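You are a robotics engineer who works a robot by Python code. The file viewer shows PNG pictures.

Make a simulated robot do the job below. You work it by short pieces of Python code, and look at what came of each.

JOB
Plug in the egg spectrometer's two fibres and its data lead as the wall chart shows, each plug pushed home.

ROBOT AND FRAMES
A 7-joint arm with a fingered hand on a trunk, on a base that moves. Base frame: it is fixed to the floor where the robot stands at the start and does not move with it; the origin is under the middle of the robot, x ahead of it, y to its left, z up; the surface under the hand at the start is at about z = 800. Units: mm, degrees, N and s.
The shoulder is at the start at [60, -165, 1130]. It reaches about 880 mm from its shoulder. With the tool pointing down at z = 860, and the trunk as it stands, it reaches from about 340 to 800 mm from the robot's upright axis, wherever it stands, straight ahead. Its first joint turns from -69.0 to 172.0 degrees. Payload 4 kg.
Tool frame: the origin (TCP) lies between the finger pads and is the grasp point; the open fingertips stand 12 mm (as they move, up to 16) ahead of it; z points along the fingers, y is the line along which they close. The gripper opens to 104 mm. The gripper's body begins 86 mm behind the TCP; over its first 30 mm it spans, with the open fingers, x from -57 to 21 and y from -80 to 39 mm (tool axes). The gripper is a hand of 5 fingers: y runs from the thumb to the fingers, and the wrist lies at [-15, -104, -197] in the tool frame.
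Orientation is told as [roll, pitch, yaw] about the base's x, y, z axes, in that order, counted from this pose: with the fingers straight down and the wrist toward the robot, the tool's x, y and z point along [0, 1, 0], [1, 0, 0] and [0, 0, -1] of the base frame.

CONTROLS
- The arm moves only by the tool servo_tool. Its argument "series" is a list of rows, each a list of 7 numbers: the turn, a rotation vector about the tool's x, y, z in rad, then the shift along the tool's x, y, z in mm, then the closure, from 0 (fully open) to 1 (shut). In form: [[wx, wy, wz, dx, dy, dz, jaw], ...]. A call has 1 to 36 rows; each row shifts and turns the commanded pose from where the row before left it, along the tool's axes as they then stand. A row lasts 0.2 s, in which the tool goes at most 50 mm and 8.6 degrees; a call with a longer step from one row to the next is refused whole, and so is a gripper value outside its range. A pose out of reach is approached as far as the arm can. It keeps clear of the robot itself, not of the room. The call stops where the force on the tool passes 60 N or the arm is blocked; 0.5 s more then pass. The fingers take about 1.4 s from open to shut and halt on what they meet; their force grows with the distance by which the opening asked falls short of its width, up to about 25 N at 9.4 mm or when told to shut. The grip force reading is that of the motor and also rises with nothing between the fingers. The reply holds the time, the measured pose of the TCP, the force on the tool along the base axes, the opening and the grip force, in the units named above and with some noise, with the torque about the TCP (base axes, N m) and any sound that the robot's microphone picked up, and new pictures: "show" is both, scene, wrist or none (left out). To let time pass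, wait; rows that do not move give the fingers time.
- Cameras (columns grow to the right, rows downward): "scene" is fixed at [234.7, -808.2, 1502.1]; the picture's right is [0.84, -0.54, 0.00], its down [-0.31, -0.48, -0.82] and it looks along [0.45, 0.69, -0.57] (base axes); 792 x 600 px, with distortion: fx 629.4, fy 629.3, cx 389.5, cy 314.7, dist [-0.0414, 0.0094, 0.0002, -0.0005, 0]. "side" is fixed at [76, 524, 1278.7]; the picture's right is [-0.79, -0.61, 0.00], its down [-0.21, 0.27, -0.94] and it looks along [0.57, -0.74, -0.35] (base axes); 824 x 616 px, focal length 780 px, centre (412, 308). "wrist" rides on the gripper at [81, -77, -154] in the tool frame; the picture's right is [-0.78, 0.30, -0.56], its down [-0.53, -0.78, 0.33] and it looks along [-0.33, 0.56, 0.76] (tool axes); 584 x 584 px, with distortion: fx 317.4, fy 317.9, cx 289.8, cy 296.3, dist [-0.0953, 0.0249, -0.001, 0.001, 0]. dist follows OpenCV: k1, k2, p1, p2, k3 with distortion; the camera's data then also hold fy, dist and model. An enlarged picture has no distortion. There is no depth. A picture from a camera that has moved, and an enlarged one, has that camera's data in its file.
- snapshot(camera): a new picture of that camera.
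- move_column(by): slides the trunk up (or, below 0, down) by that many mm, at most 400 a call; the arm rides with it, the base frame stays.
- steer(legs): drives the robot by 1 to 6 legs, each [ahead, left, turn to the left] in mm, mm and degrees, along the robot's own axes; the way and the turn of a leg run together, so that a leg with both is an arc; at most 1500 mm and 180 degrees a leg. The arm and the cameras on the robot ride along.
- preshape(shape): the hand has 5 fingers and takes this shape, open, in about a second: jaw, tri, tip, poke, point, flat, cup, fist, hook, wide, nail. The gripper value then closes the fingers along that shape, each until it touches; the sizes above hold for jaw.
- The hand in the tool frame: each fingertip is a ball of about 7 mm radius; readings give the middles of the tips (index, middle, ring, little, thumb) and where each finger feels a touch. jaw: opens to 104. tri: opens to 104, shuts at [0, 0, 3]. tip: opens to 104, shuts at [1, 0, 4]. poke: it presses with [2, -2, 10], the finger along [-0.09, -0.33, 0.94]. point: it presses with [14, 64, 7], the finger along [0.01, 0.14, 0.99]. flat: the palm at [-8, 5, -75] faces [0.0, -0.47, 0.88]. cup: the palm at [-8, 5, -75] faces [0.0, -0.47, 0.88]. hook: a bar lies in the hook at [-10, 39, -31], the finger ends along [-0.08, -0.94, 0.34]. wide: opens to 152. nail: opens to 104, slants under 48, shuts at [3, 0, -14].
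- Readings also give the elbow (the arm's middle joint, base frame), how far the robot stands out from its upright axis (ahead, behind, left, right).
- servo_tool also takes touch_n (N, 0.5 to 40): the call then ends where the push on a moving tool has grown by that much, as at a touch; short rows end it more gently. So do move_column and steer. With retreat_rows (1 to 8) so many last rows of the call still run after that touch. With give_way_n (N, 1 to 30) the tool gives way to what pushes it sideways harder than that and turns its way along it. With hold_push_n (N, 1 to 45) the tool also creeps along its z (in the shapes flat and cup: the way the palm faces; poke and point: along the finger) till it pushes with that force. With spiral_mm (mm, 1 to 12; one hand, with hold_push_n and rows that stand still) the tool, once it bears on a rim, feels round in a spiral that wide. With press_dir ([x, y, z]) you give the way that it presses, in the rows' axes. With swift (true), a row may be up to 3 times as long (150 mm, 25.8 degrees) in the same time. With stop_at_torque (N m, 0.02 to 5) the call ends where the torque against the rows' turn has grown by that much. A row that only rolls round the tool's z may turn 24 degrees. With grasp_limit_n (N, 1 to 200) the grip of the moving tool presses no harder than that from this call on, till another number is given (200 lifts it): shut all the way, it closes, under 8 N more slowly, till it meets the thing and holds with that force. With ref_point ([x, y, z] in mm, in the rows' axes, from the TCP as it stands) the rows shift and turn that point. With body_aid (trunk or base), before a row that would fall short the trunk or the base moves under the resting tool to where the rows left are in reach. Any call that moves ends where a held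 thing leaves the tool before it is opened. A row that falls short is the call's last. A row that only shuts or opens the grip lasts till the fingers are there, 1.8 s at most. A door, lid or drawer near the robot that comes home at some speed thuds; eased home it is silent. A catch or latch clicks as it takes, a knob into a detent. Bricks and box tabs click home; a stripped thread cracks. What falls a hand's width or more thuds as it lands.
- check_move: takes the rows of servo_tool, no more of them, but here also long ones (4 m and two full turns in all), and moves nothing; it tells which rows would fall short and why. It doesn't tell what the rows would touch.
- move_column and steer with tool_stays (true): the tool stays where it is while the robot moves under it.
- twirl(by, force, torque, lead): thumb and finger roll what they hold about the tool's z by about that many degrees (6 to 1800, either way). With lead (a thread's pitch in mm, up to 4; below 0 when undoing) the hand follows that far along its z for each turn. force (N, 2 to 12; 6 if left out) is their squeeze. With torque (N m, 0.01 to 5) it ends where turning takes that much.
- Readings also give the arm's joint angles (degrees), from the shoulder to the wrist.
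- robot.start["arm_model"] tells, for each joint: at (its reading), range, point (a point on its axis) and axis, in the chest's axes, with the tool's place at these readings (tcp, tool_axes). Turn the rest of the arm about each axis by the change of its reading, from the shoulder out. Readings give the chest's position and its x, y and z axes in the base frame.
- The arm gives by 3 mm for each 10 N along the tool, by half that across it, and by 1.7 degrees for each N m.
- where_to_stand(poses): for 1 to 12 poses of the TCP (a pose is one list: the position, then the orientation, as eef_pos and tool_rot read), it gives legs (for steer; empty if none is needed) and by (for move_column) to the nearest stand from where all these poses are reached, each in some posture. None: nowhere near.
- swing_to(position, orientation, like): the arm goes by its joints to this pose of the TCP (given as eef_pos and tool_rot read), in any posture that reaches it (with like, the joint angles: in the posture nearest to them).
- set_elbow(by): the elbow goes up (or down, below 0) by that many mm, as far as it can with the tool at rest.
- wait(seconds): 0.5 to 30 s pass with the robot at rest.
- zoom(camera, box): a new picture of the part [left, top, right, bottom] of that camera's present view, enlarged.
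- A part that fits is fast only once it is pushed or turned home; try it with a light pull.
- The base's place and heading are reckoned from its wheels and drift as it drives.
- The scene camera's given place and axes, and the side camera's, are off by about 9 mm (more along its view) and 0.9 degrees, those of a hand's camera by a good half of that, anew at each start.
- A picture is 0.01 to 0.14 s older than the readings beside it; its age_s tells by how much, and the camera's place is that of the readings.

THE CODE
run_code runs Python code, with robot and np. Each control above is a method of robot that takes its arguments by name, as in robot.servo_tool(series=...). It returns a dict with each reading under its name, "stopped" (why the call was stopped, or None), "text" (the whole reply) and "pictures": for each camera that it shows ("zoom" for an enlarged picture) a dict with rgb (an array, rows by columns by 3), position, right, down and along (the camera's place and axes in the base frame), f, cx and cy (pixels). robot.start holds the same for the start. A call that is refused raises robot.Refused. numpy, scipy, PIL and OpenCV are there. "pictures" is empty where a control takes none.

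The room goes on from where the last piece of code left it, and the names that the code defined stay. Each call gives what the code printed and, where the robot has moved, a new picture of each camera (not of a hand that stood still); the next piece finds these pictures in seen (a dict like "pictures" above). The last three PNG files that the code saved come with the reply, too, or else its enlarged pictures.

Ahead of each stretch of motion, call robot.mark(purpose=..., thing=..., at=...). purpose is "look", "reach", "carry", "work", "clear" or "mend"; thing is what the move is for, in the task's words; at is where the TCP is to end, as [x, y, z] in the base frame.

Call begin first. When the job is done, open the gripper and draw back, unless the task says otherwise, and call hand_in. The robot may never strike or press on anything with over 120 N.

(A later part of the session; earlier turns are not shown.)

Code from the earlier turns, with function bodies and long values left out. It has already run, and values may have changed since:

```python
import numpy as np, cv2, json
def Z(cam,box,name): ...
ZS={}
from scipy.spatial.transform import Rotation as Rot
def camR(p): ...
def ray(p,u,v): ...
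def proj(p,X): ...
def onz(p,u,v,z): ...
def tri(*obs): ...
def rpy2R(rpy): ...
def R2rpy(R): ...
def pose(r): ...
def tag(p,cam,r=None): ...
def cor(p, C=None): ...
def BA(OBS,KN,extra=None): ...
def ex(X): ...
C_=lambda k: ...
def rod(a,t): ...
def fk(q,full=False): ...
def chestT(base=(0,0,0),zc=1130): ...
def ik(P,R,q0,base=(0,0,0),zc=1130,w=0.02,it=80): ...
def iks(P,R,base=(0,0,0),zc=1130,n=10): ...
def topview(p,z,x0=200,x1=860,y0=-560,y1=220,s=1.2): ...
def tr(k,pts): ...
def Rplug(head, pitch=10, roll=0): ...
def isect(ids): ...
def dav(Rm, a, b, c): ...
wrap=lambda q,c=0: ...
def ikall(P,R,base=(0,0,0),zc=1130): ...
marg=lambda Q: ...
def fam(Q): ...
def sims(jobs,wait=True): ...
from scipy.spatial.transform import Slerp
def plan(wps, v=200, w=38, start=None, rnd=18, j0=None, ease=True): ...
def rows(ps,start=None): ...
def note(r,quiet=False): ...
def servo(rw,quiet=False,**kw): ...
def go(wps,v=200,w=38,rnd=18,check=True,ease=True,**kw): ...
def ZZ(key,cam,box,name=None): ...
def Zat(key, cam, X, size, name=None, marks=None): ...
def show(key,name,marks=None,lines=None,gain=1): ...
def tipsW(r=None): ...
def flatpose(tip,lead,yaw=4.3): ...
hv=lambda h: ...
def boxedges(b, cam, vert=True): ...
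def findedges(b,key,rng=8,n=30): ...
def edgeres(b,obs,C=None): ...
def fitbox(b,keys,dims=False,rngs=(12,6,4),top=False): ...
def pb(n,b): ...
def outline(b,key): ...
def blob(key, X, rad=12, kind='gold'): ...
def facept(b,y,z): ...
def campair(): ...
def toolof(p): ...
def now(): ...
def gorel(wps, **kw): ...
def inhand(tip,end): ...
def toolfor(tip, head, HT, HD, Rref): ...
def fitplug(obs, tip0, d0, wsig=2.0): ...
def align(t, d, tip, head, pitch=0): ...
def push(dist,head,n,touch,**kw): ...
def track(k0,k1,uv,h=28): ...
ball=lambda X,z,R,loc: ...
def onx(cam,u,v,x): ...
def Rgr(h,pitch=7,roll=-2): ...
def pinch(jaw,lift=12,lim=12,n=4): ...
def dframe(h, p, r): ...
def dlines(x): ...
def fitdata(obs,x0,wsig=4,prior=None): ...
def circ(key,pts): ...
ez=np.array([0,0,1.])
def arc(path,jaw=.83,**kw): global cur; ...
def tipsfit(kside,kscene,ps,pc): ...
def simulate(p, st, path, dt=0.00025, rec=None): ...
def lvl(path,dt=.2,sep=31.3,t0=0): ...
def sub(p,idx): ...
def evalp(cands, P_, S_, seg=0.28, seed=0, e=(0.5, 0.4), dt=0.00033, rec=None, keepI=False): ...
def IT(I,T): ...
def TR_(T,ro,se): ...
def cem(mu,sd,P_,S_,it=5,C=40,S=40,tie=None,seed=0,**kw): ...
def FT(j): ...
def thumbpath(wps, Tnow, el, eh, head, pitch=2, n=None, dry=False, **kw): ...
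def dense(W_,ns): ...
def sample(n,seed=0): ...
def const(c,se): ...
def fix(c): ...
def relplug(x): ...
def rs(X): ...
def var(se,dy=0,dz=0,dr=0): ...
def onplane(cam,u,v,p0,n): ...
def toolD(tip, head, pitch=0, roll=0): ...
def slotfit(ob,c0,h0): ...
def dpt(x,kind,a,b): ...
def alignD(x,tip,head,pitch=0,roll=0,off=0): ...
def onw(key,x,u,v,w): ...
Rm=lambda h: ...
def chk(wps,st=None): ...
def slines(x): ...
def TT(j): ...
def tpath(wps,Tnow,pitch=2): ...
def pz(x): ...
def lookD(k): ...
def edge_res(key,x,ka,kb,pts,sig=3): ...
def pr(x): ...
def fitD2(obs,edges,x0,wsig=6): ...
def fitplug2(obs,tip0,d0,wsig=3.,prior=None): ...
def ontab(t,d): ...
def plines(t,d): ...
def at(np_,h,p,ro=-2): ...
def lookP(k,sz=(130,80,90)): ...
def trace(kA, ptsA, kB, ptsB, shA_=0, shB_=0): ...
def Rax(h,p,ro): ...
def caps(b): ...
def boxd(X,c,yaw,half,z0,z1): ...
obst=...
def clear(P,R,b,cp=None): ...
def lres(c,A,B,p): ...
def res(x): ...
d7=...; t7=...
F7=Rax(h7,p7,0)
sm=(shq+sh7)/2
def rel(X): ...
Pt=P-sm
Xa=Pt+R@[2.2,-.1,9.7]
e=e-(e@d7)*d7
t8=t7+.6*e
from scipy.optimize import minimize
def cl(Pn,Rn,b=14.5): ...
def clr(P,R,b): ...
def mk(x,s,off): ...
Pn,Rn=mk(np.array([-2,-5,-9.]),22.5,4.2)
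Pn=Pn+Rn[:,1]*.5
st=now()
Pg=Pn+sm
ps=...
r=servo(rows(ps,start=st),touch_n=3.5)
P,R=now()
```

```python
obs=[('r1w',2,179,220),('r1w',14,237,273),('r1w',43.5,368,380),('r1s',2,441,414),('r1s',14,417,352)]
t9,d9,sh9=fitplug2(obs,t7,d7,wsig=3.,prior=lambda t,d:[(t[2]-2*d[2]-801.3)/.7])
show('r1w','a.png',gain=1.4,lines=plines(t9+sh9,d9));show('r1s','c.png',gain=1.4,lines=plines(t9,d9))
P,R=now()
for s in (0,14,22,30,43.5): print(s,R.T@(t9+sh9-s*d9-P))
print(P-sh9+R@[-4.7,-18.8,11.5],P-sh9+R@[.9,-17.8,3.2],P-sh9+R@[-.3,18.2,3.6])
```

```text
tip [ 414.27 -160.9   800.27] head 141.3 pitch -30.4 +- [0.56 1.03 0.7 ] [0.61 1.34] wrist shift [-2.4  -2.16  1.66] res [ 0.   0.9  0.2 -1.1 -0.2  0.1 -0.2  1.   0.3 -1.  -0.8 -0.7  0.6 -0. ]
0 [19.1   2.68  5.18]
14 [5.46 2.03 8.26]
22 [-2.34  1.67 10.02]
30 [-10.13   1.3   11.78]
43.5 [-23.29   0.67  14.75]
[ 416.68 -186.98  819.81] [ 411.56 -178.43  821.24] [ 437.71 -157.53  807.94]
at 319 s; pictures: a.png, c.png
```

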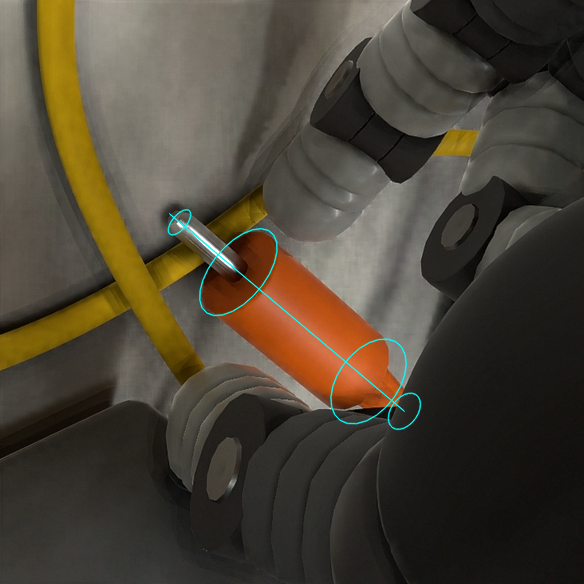

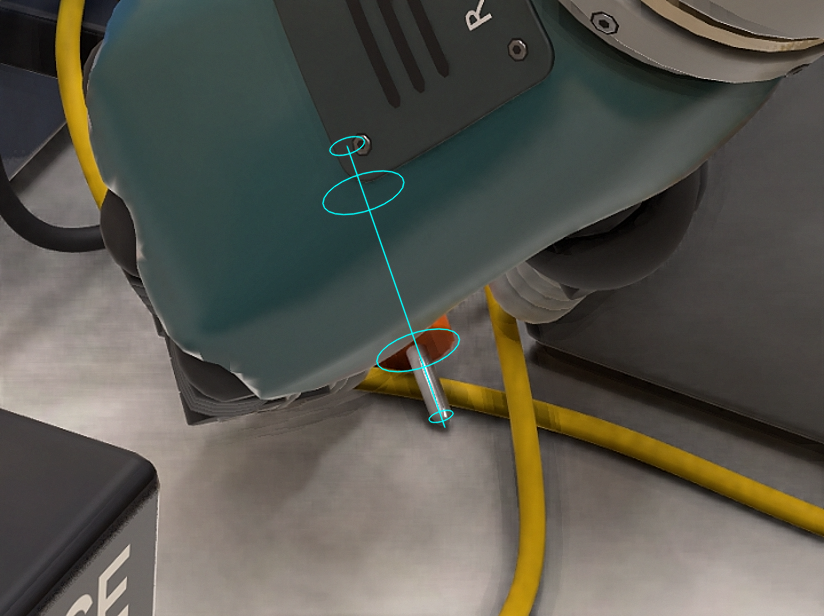

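```python
P,R=now();dl=R.T@d9
tot=-4*dl+np.array([0,2.3,3.6]);print(tot,R@tot,clear(P-sh9+R@tot,R,14.3),clear(P-sh9,R,17.8))
a=-2*dl+np.array([0,2.3,0]);b=tot-a
rw=[[0,0,0,*(a/2),.835]]*2+[[0,0,0,*(b/3),.835]]*3
r=servo([[float(x) for x in w] for w in rw],touch_n=5);print(r['fingertips'],r.get('touch'));P2,R2=now();print(R.T@(P2-P))
Zat('r2w','wrist',P,130);show('r2w','a.png',gain=1.4,lines=plines(t9+sh9,d9))
Zat('r2s','side',[420,-160,820],120);show('r2s','c.png',gain=1.4,lines=plines(t9,d9))
```

```text
[-3.9   2.12  4.48] [ 5.2  -3.34 -1.23] {'stage': (np.float64(1.0), 'th_d'), 'spec': (np.float64(39.3), 'lit'), 'B2': (np.float64(22.4), 'ring'), 'table': (np.float64(0.7), 'ix_d'), 'light': (np.float64(89.2), 'ix_p')} {'stage': (np.float64(1.6), 'th_d'), 'spec': (np.float64(44.9), 'lit'), 'B2': (np.float64(28.1), 'ring'), 'table': (np.float64(0.6), 'ix_d'), 'light': (np.float64(85.4), 'ix_p')}
t 320.5 stop: None pos [427.5, -168.2, 819.2] rot [-44.6, 22.6, 40.8] F [-1.9, 1.0, 2.4] open 17.4 grip 0.1 q [87.3, 30.5, -131.3, 103.3, -150.9, 64.6, -138.9] zc 1237.6
    touch: [-, -, -, -, [-0.9, -19.5, 11.1]] | joints allow a turn about the tool's z of: [350.0, -30.0]
[[1.5, 14.0, 3.8], [-8.8, -4.1, -47.0], [-23.4, -7.7, -55.1], [-37.1, -7.8, -61.9], [-0.4, -15.5, 3.4]] [None, None, None, None, [-0.9, -19.5, 11.1]]
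[-3.97  4.93  2.91]
at 321 s; pictures: scene, wrist, side, a.png, c.png
```

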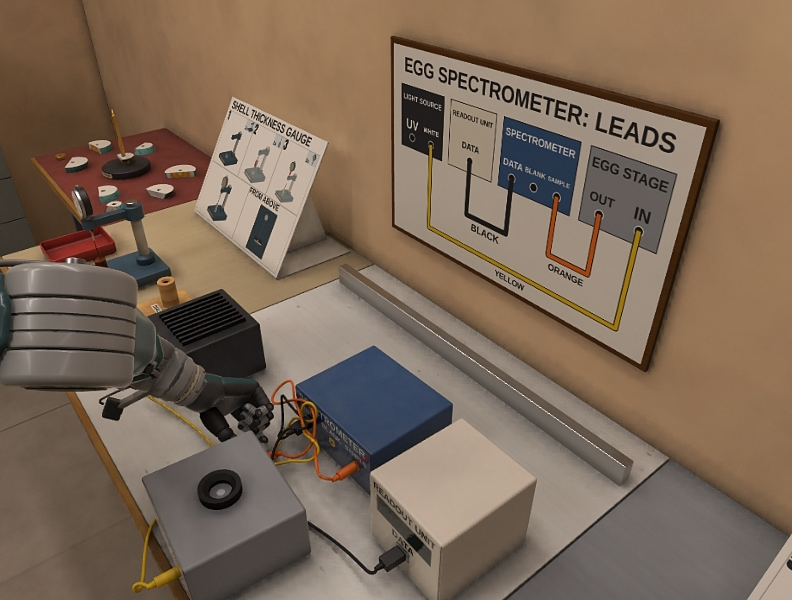

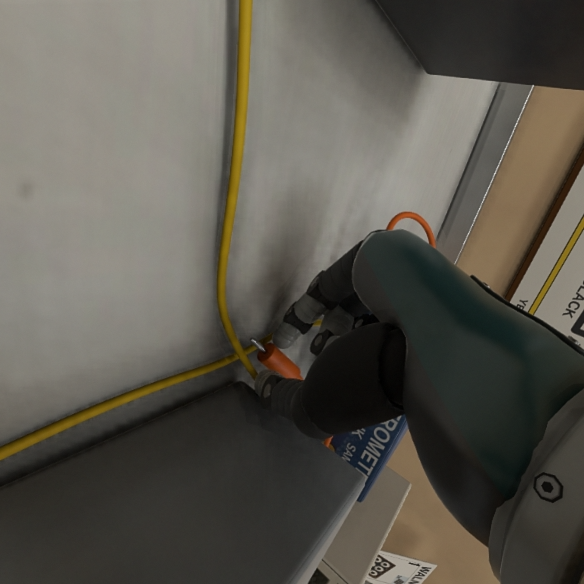

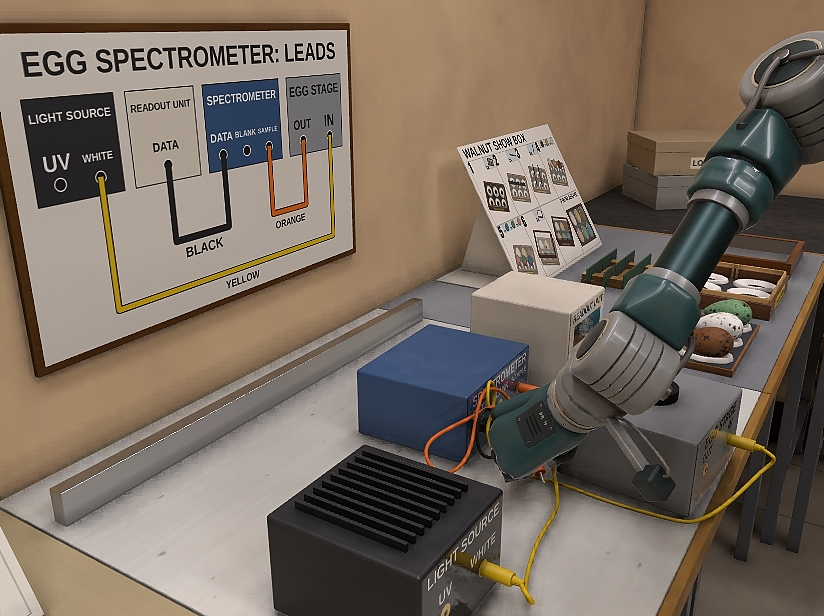

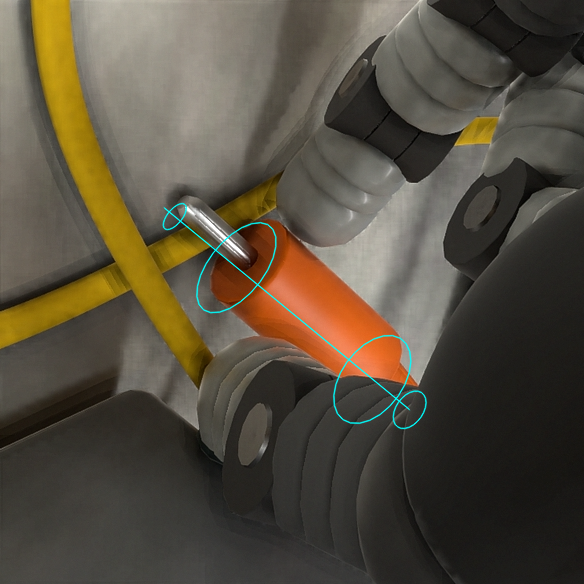

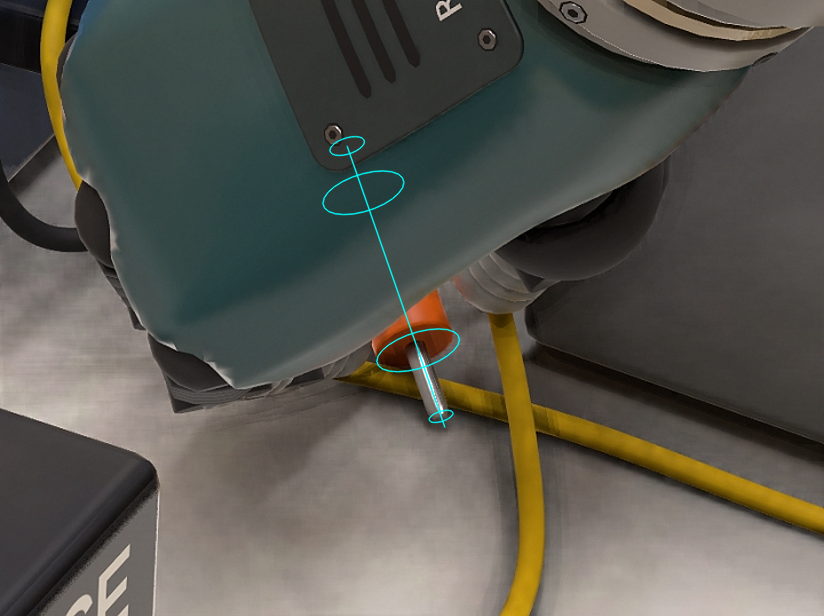

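```python
obs=[('r2w',2,189,207),('r2w',14,249,262),('r2w',43.5,376,366),('r2s',2,440,414),('r2s',14,415,348)]
t10,d10,sh10=fitplug2(obs,t9,d9,wsig=3.,prior=lambda t,d:[(t[2]-2*d[2]-801.3)/.7])
P,R=toolof(ZS['r2w'])
for s in (0,14,22,30,43.5): print(s,R.T@(t10+sh10-s*d10-P))
for k in ([1.5,14,3.8],[-.4,-15.5,3.4],[-.9,-19.5,11.1]): print(P-sh10+R@k)
th=np.linspace(0,2*np.pi,30)
def ball(key,X,r=7):
    c=cor(ZS[key]);v=X-c['position'];v/=np.linalg.norm(v);a=np.cross(v,ez);a/=np.linalg.norm(a);b=np.cross(v,a);return np.array([X+r*(a*np.cos(q)+b*np.sin(q)) for q in th])
tips=[P+R@k for k in ([1.5,14,3.8],[-.4,-15.5,3.4])]
show('r2w','a.png',gain=1.4,lines=plines(t10+sh10,d10)+[ball('r2w',x) for x in tips]);show('r2s','c.png',gain=1.4,lines=plines(t10,d10)+[ball('r2s',x-sh10) for x in tips])
```

```text
tip [ 414.78 -161.41  800.38] head 141.1 pitch -28.0 +- [0.56 1.03 0.7 ] [0.58 1.27] wrist shift [-0.22 -1.26  1.71] res [ 0.3  1.2 -0.5 -1.7  0.2  0.4 -0.4 -0.4  0.4  0.4 -0.1 -0.4  0.6  0. ]
0 [21.31 -0.19  2.59]
14 [ 7.78 -0.64  6.17]
22 [ 0.05 -0.89  8.22]
30 [-7.68 -1.15 10.27]
43.5 [-20.72  -1.58  13.72]
[ 438.26 -160.97  806.98]
[ 418.77 -179.15  819.77]
[ 418.23 -187.2   816.55]
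at 321 s; pictures: a.png, c.png
```

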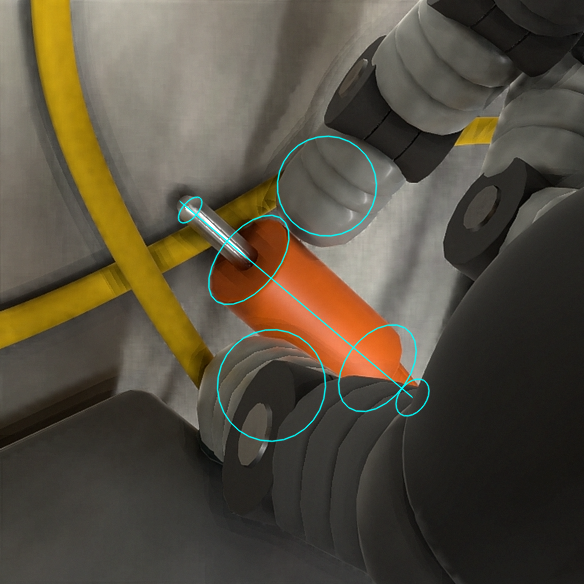

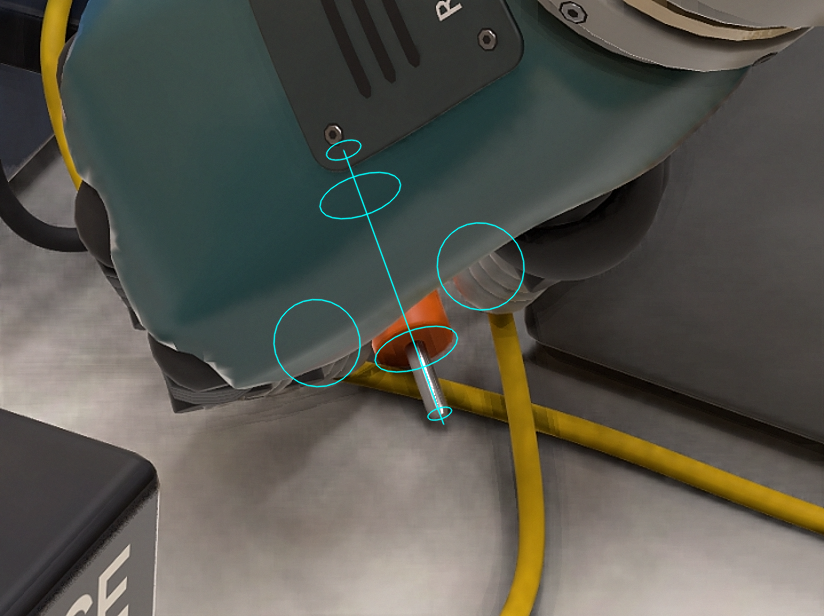

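```python
r=servo([[0,0,0,-.3,0,.7,.86],[0,0,0,-.3,0,.7,.88]]+[[0,0,0,0,0,0,1.]]*2,grasp_limit_n=5);print(r['fingertips'],r.get('touch'))
P,R=now()
Zat('r3w','wrist',P,130);show('r3w','a.png',gain=1.4,lines=plines(t10+sh10,d10))
Zat('r3s','side',[420,-160,820],120);show('r3s','c.png',gain=1.4,lines=plines(t10,d10))
```

```text
t 322.0 stop: None pos [429.0, -171.6, 816.5] rot [-44.6, 22.6, 40.7] F [-0.3, 0.5, 1.8] open 11.4 grip 5.5 q [87.2, 30.8, -131.4, 103.0, -151.3, 64.2, -138.9] zc 1237.5
    mean force: [1.06, 1.26, 2.52] | touch: [[3.6, 5.3, 6.8], -, -, -, [2.2, -4.0, 5.6]] | joints allow a turn about the tool's z of: [350.0, -30.0]
[[0.7, 9.2, 3.1], [-8.4, -2.7, -56.8], [-25.1, -7.3, -62.6], [-36.5, -7.3, -69.0], [-0.8, -8.7, 1.6]] [[3.6, 5.3, 6.8], None, None, None, [2.2, -4.0, 5.6]]
at 322 s; pictures: scene, wrist, side, a.png, c.png
```

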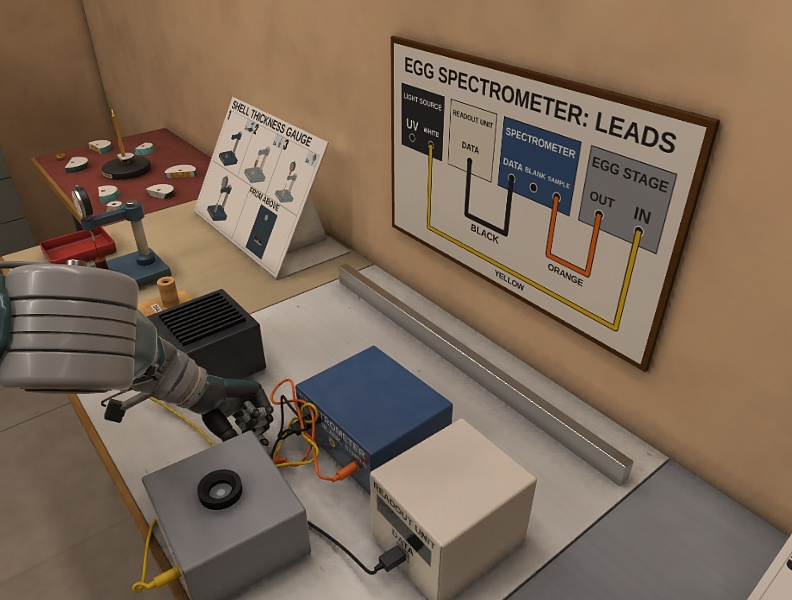

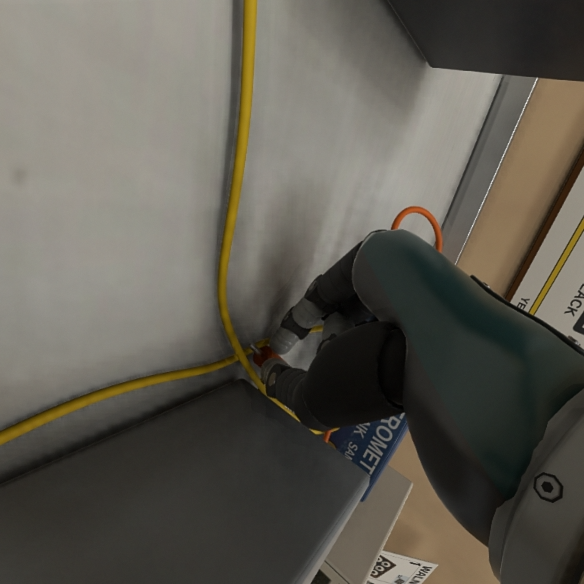

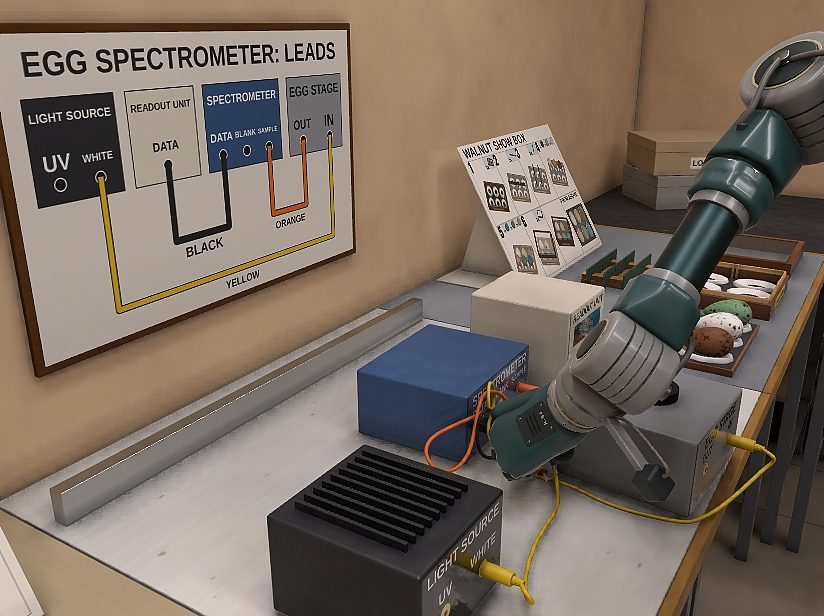

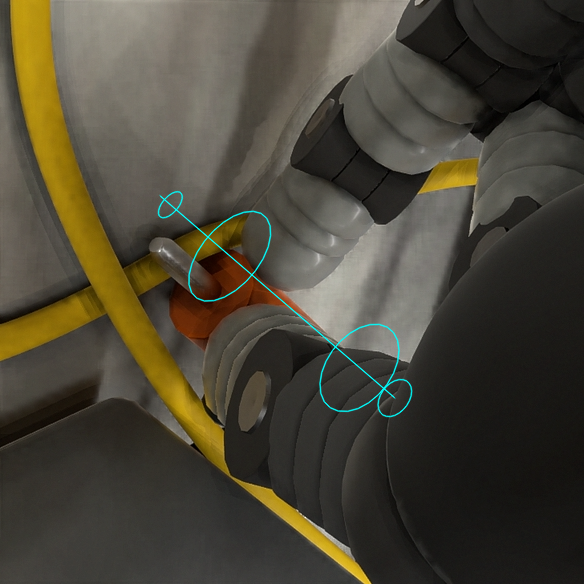

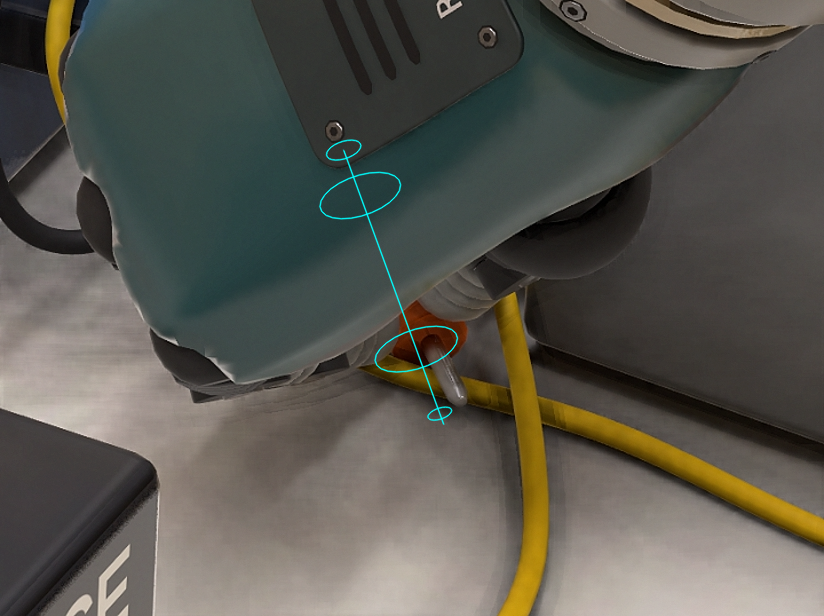

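```python
obs=[('r3w',2,160,248),('r3w',14,210,292),('r3s',2,456,396),('r3s',14,433,346)]
t11,d11,sh11=fitplug2(obs,t10,d10,wsig=1.5)
P,R=toolof(ZS['r3w'])
for s in (0,14,22,30,43.5): print(s,R.T@(t11+sh11-s*d11-P),t11-s*d11)
Zat('r3c','scene',[450,-190,820],130);show('r3c','b.png',gain=1.3,lines=plines(t11,d11))
show('r3w','a.png',gain=1.4,lines=plines(t11+sh11,d11));show('r3s','c.png',gain=1.4,lines=plines(t11,d11))
```

```text
tip [ 414.94 -167.93  800.19] head 139.9 pitch -15.6 +- [1.41 2.73 1.99] [1.47 2.1 ] wrist shift [ 0.29 -1.42  2.44] res [ 0.7  0.1 -0.9 -0.4  0.6  0.9 -0.5 -1.3  0.2 -0.9  1.6]
0 [20.23 -2.57  3.61] [ 414.94 -167.93  800.19]
14 [ 7.74 -2.01  9.91] [ 425.27 -176.61  803.95]
22 [ 0.61 -1.69 13.51] [ 431.16 -181.57  806.09]
30 [-6.53 -1.36 17.11] [ 437.06 -186.53  808.24]
43.5 [-18.57  -0.82  23.19] [ 447.02 -194.89  811.86]
at 322 s; pictures: b.png, a.png, c.png
```

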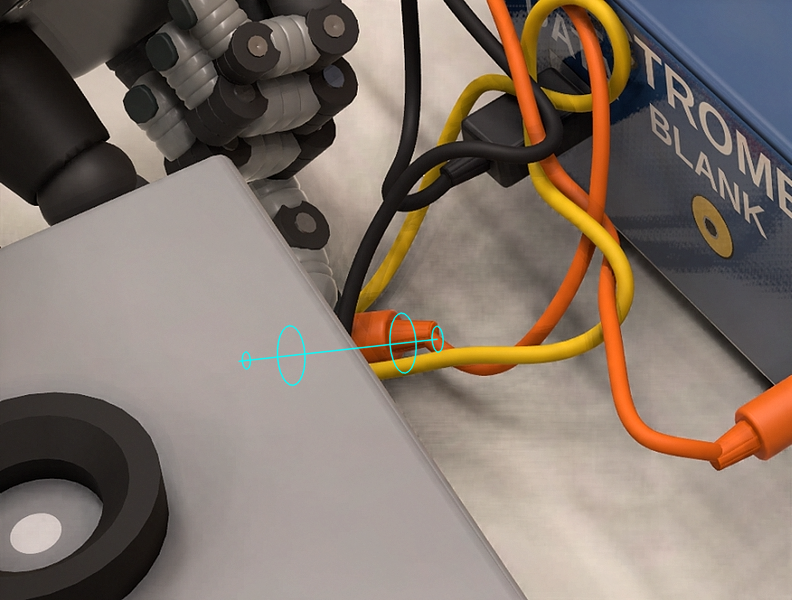

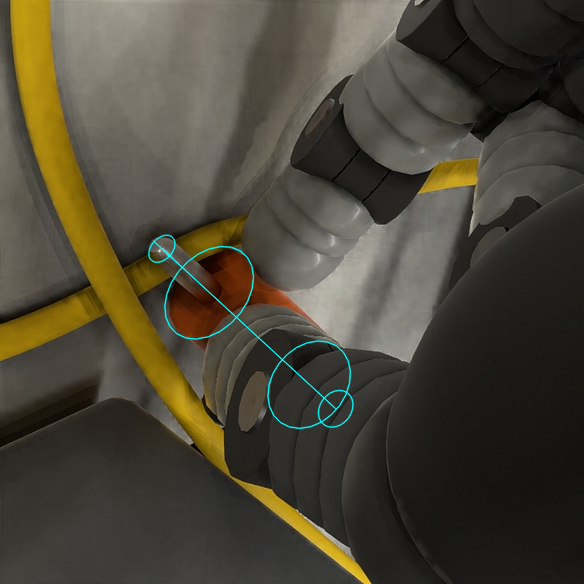

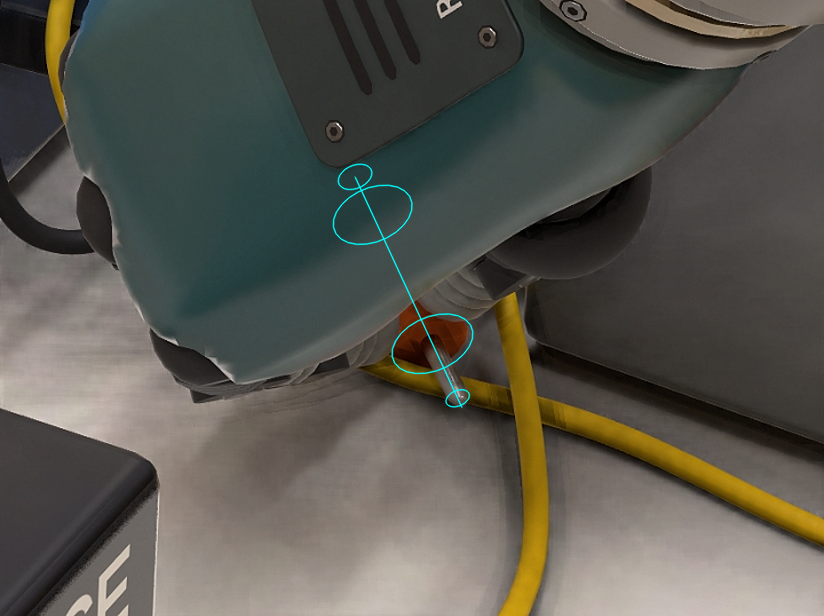

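```python
P,R=now()
print(Rplug(115,-40).round(2))
def pose_th(Xth,h,p,ro,b):
    R_=Rgr(h,p,ro);return np.array(Xth)-R_@[0,-b,3],R_
def relp(X,t,d):
    lat=np.cross(d,ez);lat/=np.linalg.norm(lat);up=np.cross(lat,d);q=X-t;return np.round([-q@d,q@lat,q@up],1)
for h in (100,108,116,124):
  for p in (-35,-45):
    for ro in (0,10):
      best=None
      for x in np.arange(414,430,.5):
        for y in np.arange(-190,-174,.5):
            if np.hypot(x-416.2,y+189)>11: continue
            Pn,Rn=pose_th([x,y,811+ro*.25],h,p,ro,18)
            X=np.array([x,y,811+ro*.25]);q=relp(X,t10,d10)
            sc=-q[1]+.5*min(q[0],23)
            if best is not None and sc<=best[0]: continue
            c=clr(Pn,Rn,18)
            if c['stage']>0: best=(sc,X,q,c,Pn,Rn)
      if best:
        sc,X,q,c,Pn,Rn=best;print(h,p,ro,X,'th',q,'ix',relp(Pn+Rn@[0,18,3],t10,d10),{k:round(float(v)) for k,v in c.items()},chk([(Pn+[0,-1,2],Rn)])[:22])
```

```text
[[-0.32  0.91  0.27]
 [ 0.69  0.42 -0.58]
 [-0.64  0.   -0.77]]
100 -35 0 [ 414. -180.  811.] th [ 14.7 -15.    4.2] ix [35.7 12.2 -6.9] {'stage': 0, 'spec': 25, 'B2': 1, 'light': 99, 'table': 3} every row is in reach

100 -35 10 [ 414.  -180.   813.5] th [ 15.9 -15.    6.4] ix [ 33.6  11.7 -10.1] {'stage': 0, 'spec': 22, 'B2': 0, 'light': 99, 'table': -1} every row is in reach

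100 -45 0 [ 424.  -183.5  811. ] th [ 23.6 -11.4  -0.5] ix [ 44.5  15.7 -11.6] {'stage': 0, 'spec': 16, 'B2': 1, 'light': 81, 'table': 3} every row is in reach

100 -45 10 [ 422.  -182.5  813.5] th [ 22.8 -11.9   2.7] ix [ 40.5  14.8 -13.7] {'stage': 0, 'spec': 15, 'B2': -2, 'light': 78, 'table': 0} every row is in reach

108 -35 0 [ 414. -179.  811.] th [ 14.2 -14.2   4.5] ix [31.6 16.  -4.8] {'stage': 0, 'spec': 31, 'B2': 9, 'light': 99, 'table': 3} every row is in reach

108 -35 10 [ 414.  -180.   813.5] th [ 15.9 -15.    6.4] ix [30.1 14.7 -8.2] {'stage': 0, 'spec': 27, 'B2': 1, 'light': 99, 'table': -1} every row is in reach

108 -45 0 [ 414. -180.  811.] th [ 14.7 -15.    4.2] ix [32.1 15.2 -5. ] {'stage': 0, 'spec': 32, 'B2': 13, 'light': 89, 'table': 3} every row is in reach

108 -45 10 [ 414.  -180.   813.5] th [ 15.9 -15.    6.4] ix [30.1 14.7 -8.2] {'stage': 0, 'spec': 30, 'B2': 7, 'light': 82, 'table': 0} every row is in reach

116 -35 10 [ 414.  -178.5  813.5] th [ 15.1 -13.8   6.8] ix [25.5 18.3 -5.8] {'stage': 0, 'spec': 33, 'B2': 7, 'light': 99, 'table': -1} every row is in reach

116 -45 0 [ 414. -180.  811.] th [ 14.7 -15.    4.2] ix [28.3 17.6 -3. ] {'stage': 0, 'spec': 40, 'B2': 18, 'light': 98, 'table': 3} every row is in reach

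116 -45 10 [ 414.  -180.   813.5] th [ 15.9 -15.    6.4] ix [26.3 17.1 -6.2] {'stage': 0, 'spec': 38, 'B2': 14, 'light': 90, 'table': 0} every row is in reach

124 -45 10 [ 414.  -180.   813.5] th [ 15.9 -15.    6.4] ix [22.2 18.9 -4. ] {'stage': 0, 'spec': 45, 'B2': 20, 'light': 92, 'table': 0} every row is in reach
at 322 s; pictures: scene, wrist, side
```

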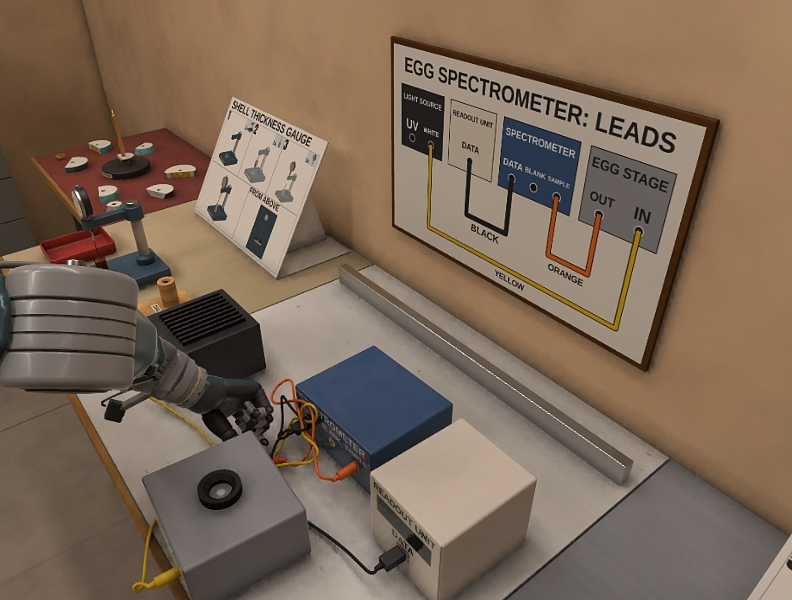

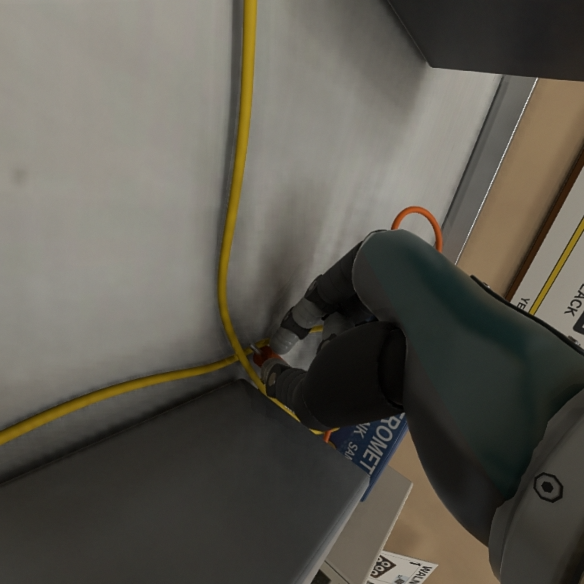

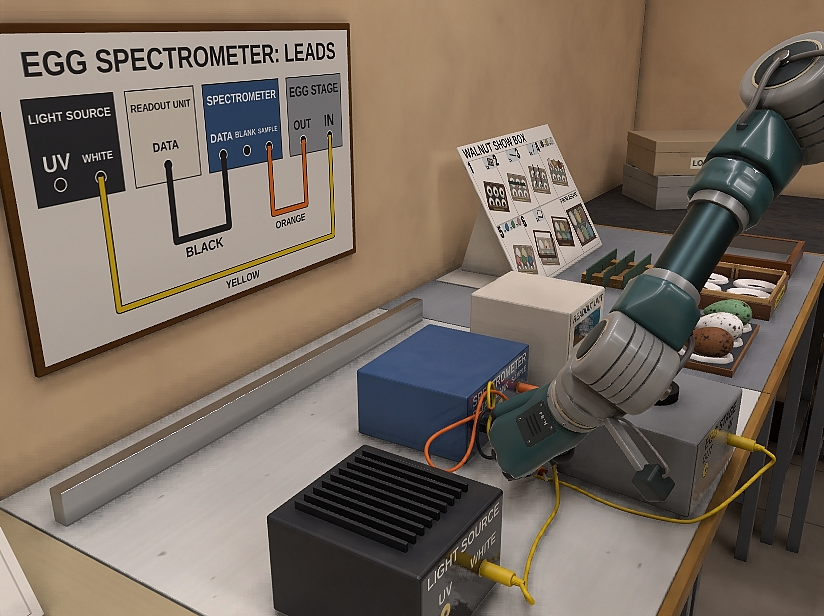

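```python
P,R=now();sh=np.array([0.,-1.3,2.1]);th0=P-sh+R@[0,-9,2.5];print(th0)
R1=Rgr(112,-47,0);th1=np.array([418.5,-178.5,818.5]);sl=Slerp([0,1],Rot.from_matrix([R,R1]))
ps=[]
for k,kt,b,j in [(.03,.35,12,.82),(.12,.7,16,.8),(.27,.9,18.5,.8),(.44,1,18.5,.8),(.61,1,18.5,.8),(.78,1,18.5,.8),(.92,1,18.5,.8),(1,1,18.5,.8)]:
    Rk=sl(k).as_matrix();Pk=th0+(th1-th0)*kt-Rk@[0,-b,3];ps.append((Pk+sh,Rk,j));print(Pk,clear(Pk,Rk,b))
rw=rows(ps,start=(P,R));print(robot.check_move(series=rw)['text'][:200])
```

```text
[ 423.97 -178.48  816.86]
[ 429.82 -169.19  814.94] {'stage': (np.float64(2.8), 'th_d'), 'spec': (np.float64(38.9), 'lit'), 'B2': (np.float64(21.7), 'ring'), 'table': (np.float64(0.8), 'ix_d'), 'light': (np.float64(89.5), 'ix_p')}
[ 431.19 -167.05  814.55] {'stage': (np.float64(2.4), 'th_d'), 'spec': (np.float64(38.5), 'ring'), 'B2': (np.float64(22.2), 'ring'), 'table': (np.float64(-0.6), 'ix_d'), 'light': (np.float64(87.9), 'ix_p')}
[ 432.74 -166.13  815.07] {'stage': (np.float64(2.1), 'th_d'), 'spec': (np.float64(37.6), 'ring'), 'B2': (np.float64(21.4), 'ring'), 'table': (np.float64(0.1), 'ix_d'), 'light': (np.float64(87.9), 'ix_p')}
[ 433.   -166.81  816.44] {'stage': (np.float64(2.0), 'th_d'), 'spec': (np.float64(38.5), 'ring'), 'B2': (np.float64(19.9), 'ring'), 'table': (np.float64(2.7), 'ix_d'), 'light': (np.float64(89.5), 'heel')}
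[ 433.69 -167.56  817.67] {'stage': (np.float64(2.0), 'th_d'), 'spec': (np.float64(38.1), 'ix_p'), 'B2': (np.float64(18.7), 'ring'), 'table': (np.float64(5.1), 'ix_d'), 'light': (np.float64(89.5), 'heel')}
[ 434.27 -168.38  818.92] {'stage': (np.float64(2.0), 'th_d'), 'spec': (np.float64(35.0), 'ix_p'), 'B2': (np.float64(17.6), 'ix_d'), 'table': (np.float64(7.6), 'ix_d'), 'light': (np.float64(89.4), 'heel')}
[ 434.65 -169.1   819.96] {'stage': (np.float64(2.0), 'th_d'), 'spec': (np.float64(32.8), 'ix_p'), 'B2': (np.float64(14.7), 'ix_d'), 'table': (np.float64(9.6), 'ix_d'), 'light': (np.float64(89.2), 'heel')}
[ 434.83 -169.54  820.55] {'stage': (np.float64(2.0), 'th_d'), 'spec': (np.float64(31.6), 'ix_p'), 'B2': (np.float64(13.0), 'ix_d'), 'table': (np.float64(10.8), 'ix_d'), 'light': (np.float64(89.0), 'heel')}
every row is in reach
fingertips at the last pose, as now bent (base frame): [[442.0, -168.0, 819.0], [417.0, -138.0, 866.0], [416.0, -146.0, 883.0], [418.0, -149.0, 895.0], [426.0, -176.0, 821.0]]
at 322 s; pictures: scene, wrist, side
```

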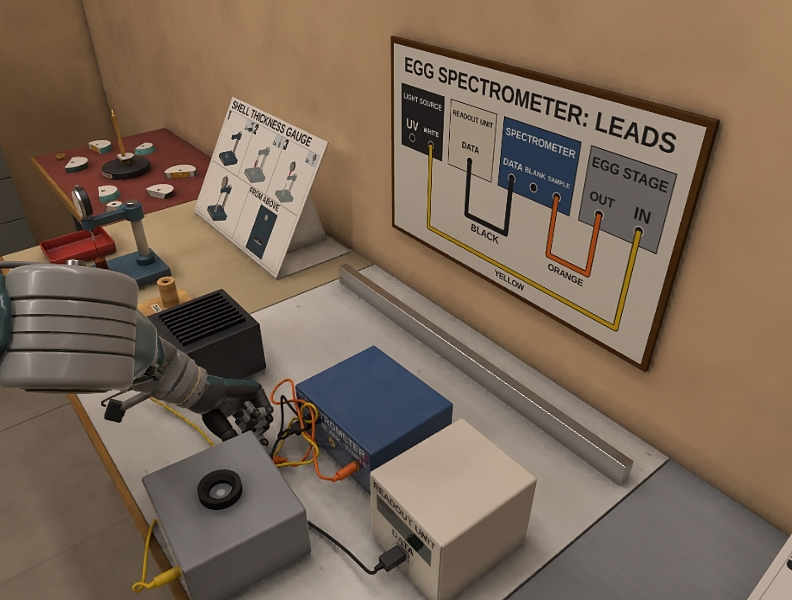

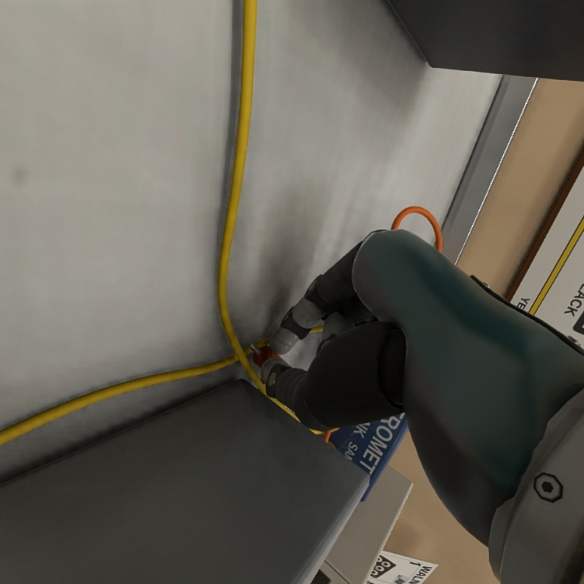

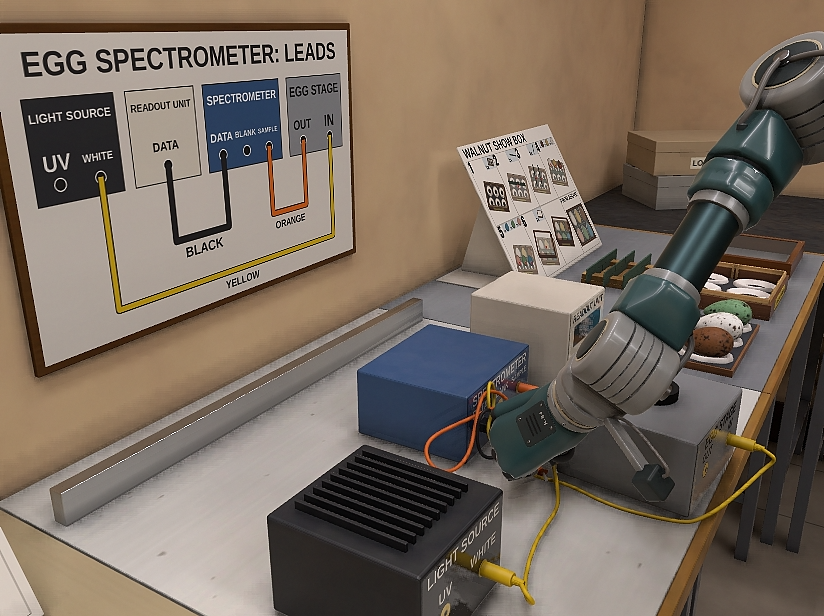

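```python
robot.mark(purpose='mend',thing='orange fibre plug (regrip deeper)',at=list(map(float,ps[-1][0])))
r=servo(rw,touch_n=7);print(r['fingertips'],r.get('touch'))
P,R=now()
Zat('r4w','wrist',P,130);show('r4w','a.png',gain=1.4)
Zat('r4c','scene',[450,-190,820],130);show('r4c','b.png',gain=1.3)
Zat('r4s','side',[420,-160,820],120);show('r4s','c.png',gain=1.4)
```

```text
t 324.0 stop: None pos [433.3, -171.2, 820.4] rot [-46.5, 0.2, 21.8] F [0.9, 0.7, -0.2] open 21.1 grip 0.2 q [84.3, 27.3, -134.4, 103.9, -164.3, 79.7, -104.9] zc 1240.5
    touch: [-, -, -, -, [-5.9, -20.8, 9.4]] | joints allow a turn about the tool's z of: [310.0, -50.0]
[[0.8, 17.7, 3.5], [-9.8, -3.7, -47.1], [-24.8, -7.8, -54.6], [-35.7, -8.1, -62.0], [-0.3, -17.7, 2.8]] [None, None, None, None, [-5.9, -20.8, 9.4]]
at 324 s; pictures: scene, wrist, side, a.png, b.png, c.png
```

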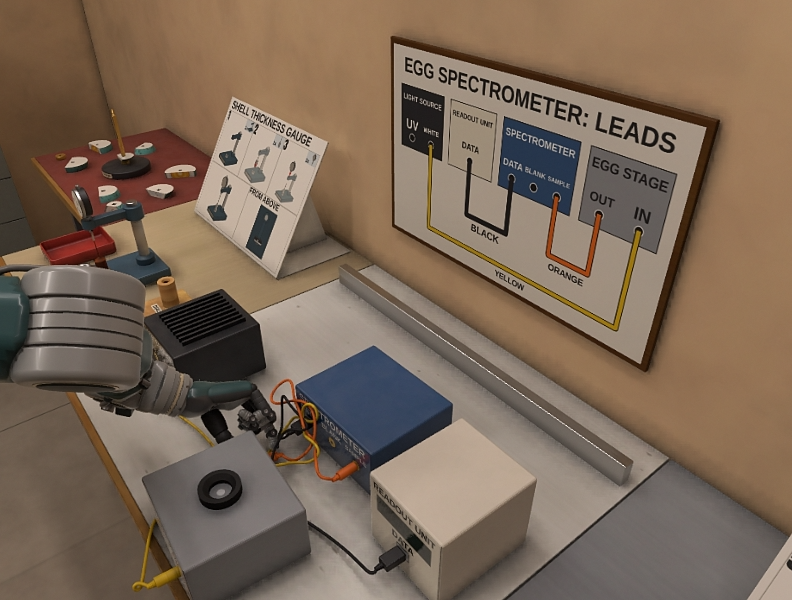

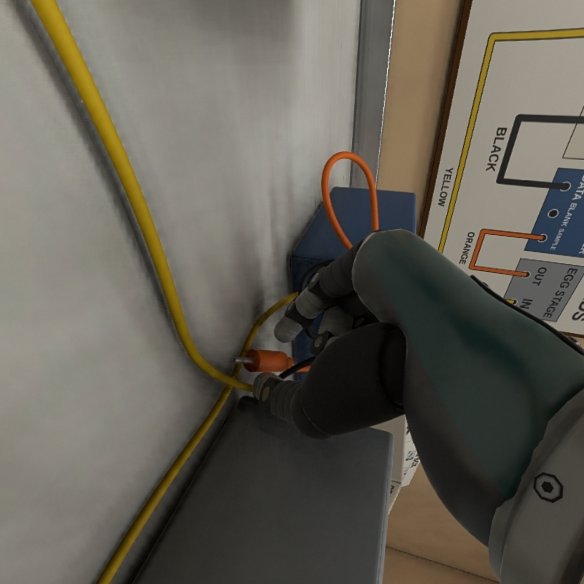

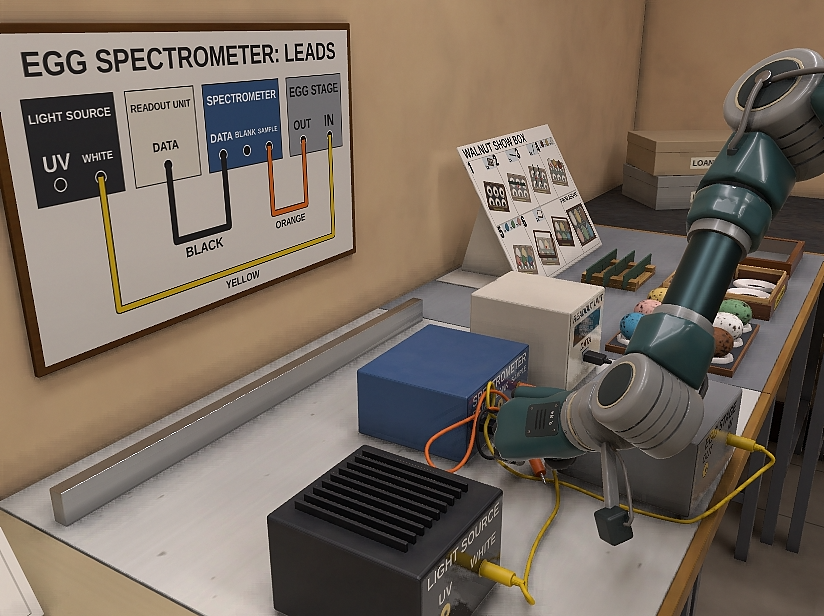

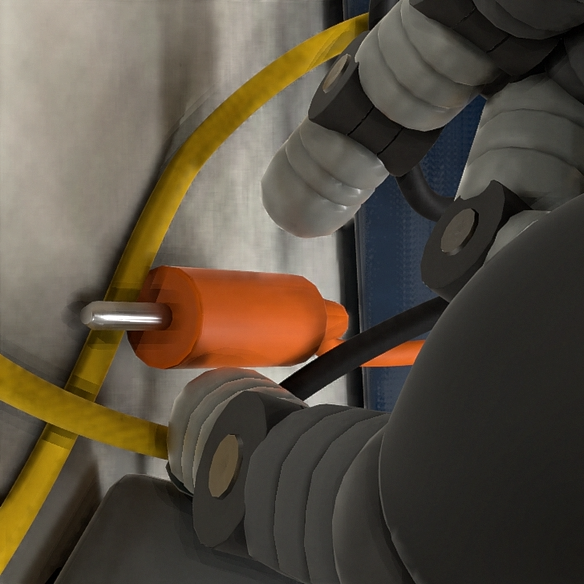

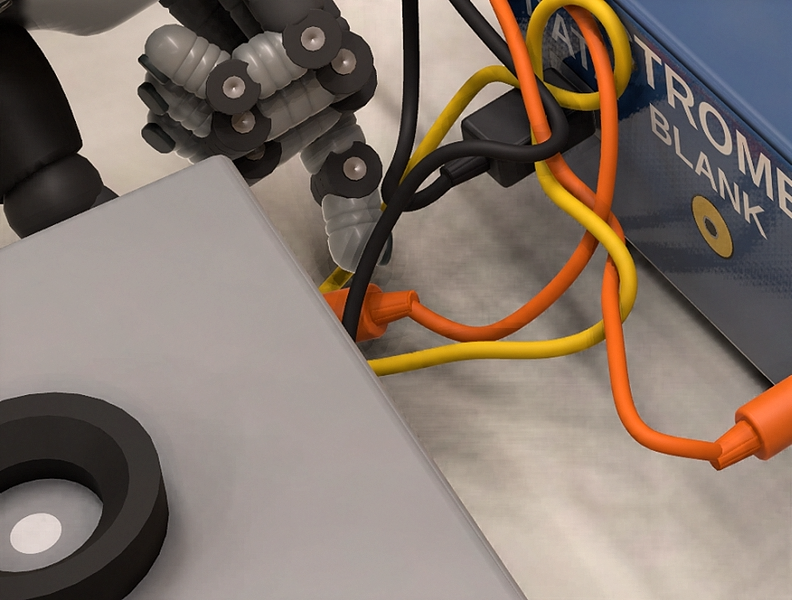

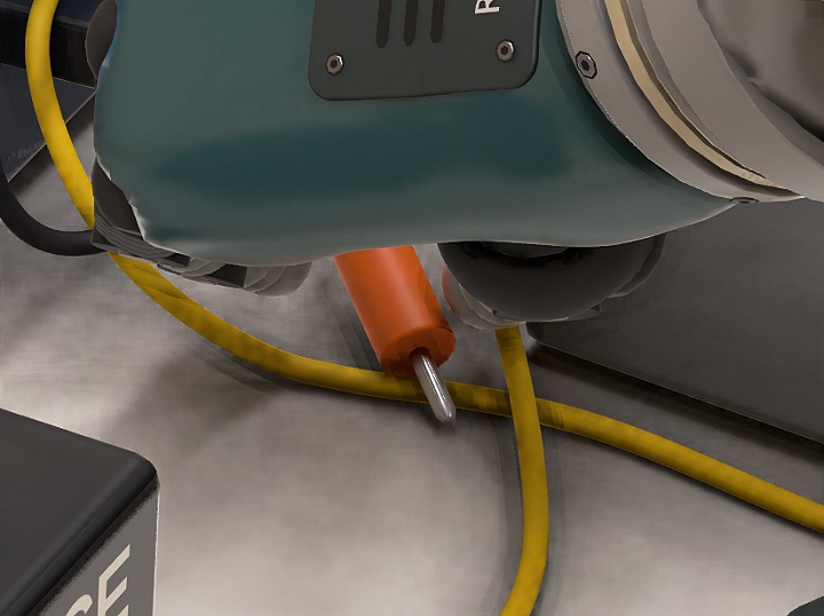

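```python
obs=[('r4w',2,93,315),('r4w',14,166,317),('r4w',None,300,317),('r4w',52.5,338,318),('r4c',52.5,413,303),('r4c',None,372,311),('r4s',2,445,412),('r4s',14,419,352),('r4s',None,375,250)]
t12,d12,sh12=fitplug2(obs,t10,d10,wsig=2.5)
P,R=toolof(ZS['r4w']);tp=[np.array(r['fingertips'][i]) for i in (0,4)];tips=[P+R@k for k in tp]
for x in tips: print(x-sh12,relp(x-sh12,t12,d12))
print('touch',P-sh12+R@r['touch'][4])
show('r4w','a.png',gain=1.4,lines=plines(t12+sh12,d12)+[ball('r4w',x) for x in tips]);show('r4s','c.png',gain=1.4,lines=plines(t12,d12)+[ball('r4s',x-sh12) for x in tips]);show('r4c','b.png',gain=1.3,lines=plines(t12,d12)+[ball('r4c',x-sh12) for x in tips])
```

```text
tip [ 413.79 -162.44  800.58] head 142.8 pitch -21.9 +- [0.32 0.51 0.46] [0.38 0.78] wrist shift [-0.45  1.33  0.02] res [ 1.4 -0.4 -1.5 -0.8 -0.7  0.2  0.4  0.9 -1.2 -0.1  1.1  0.   0.6  0.2  0.7 -0.2  0.5  0. ]
[ 452.07 -166.44  817.28] [36.8 19.9  3.2]
[ 419.31 -179.85  818.74] [ 20.6 -10.5  11.3]
touch [ 419.65 -189.02  818.28]
at 324 s; pictures: a.png, c.png, b.png
```

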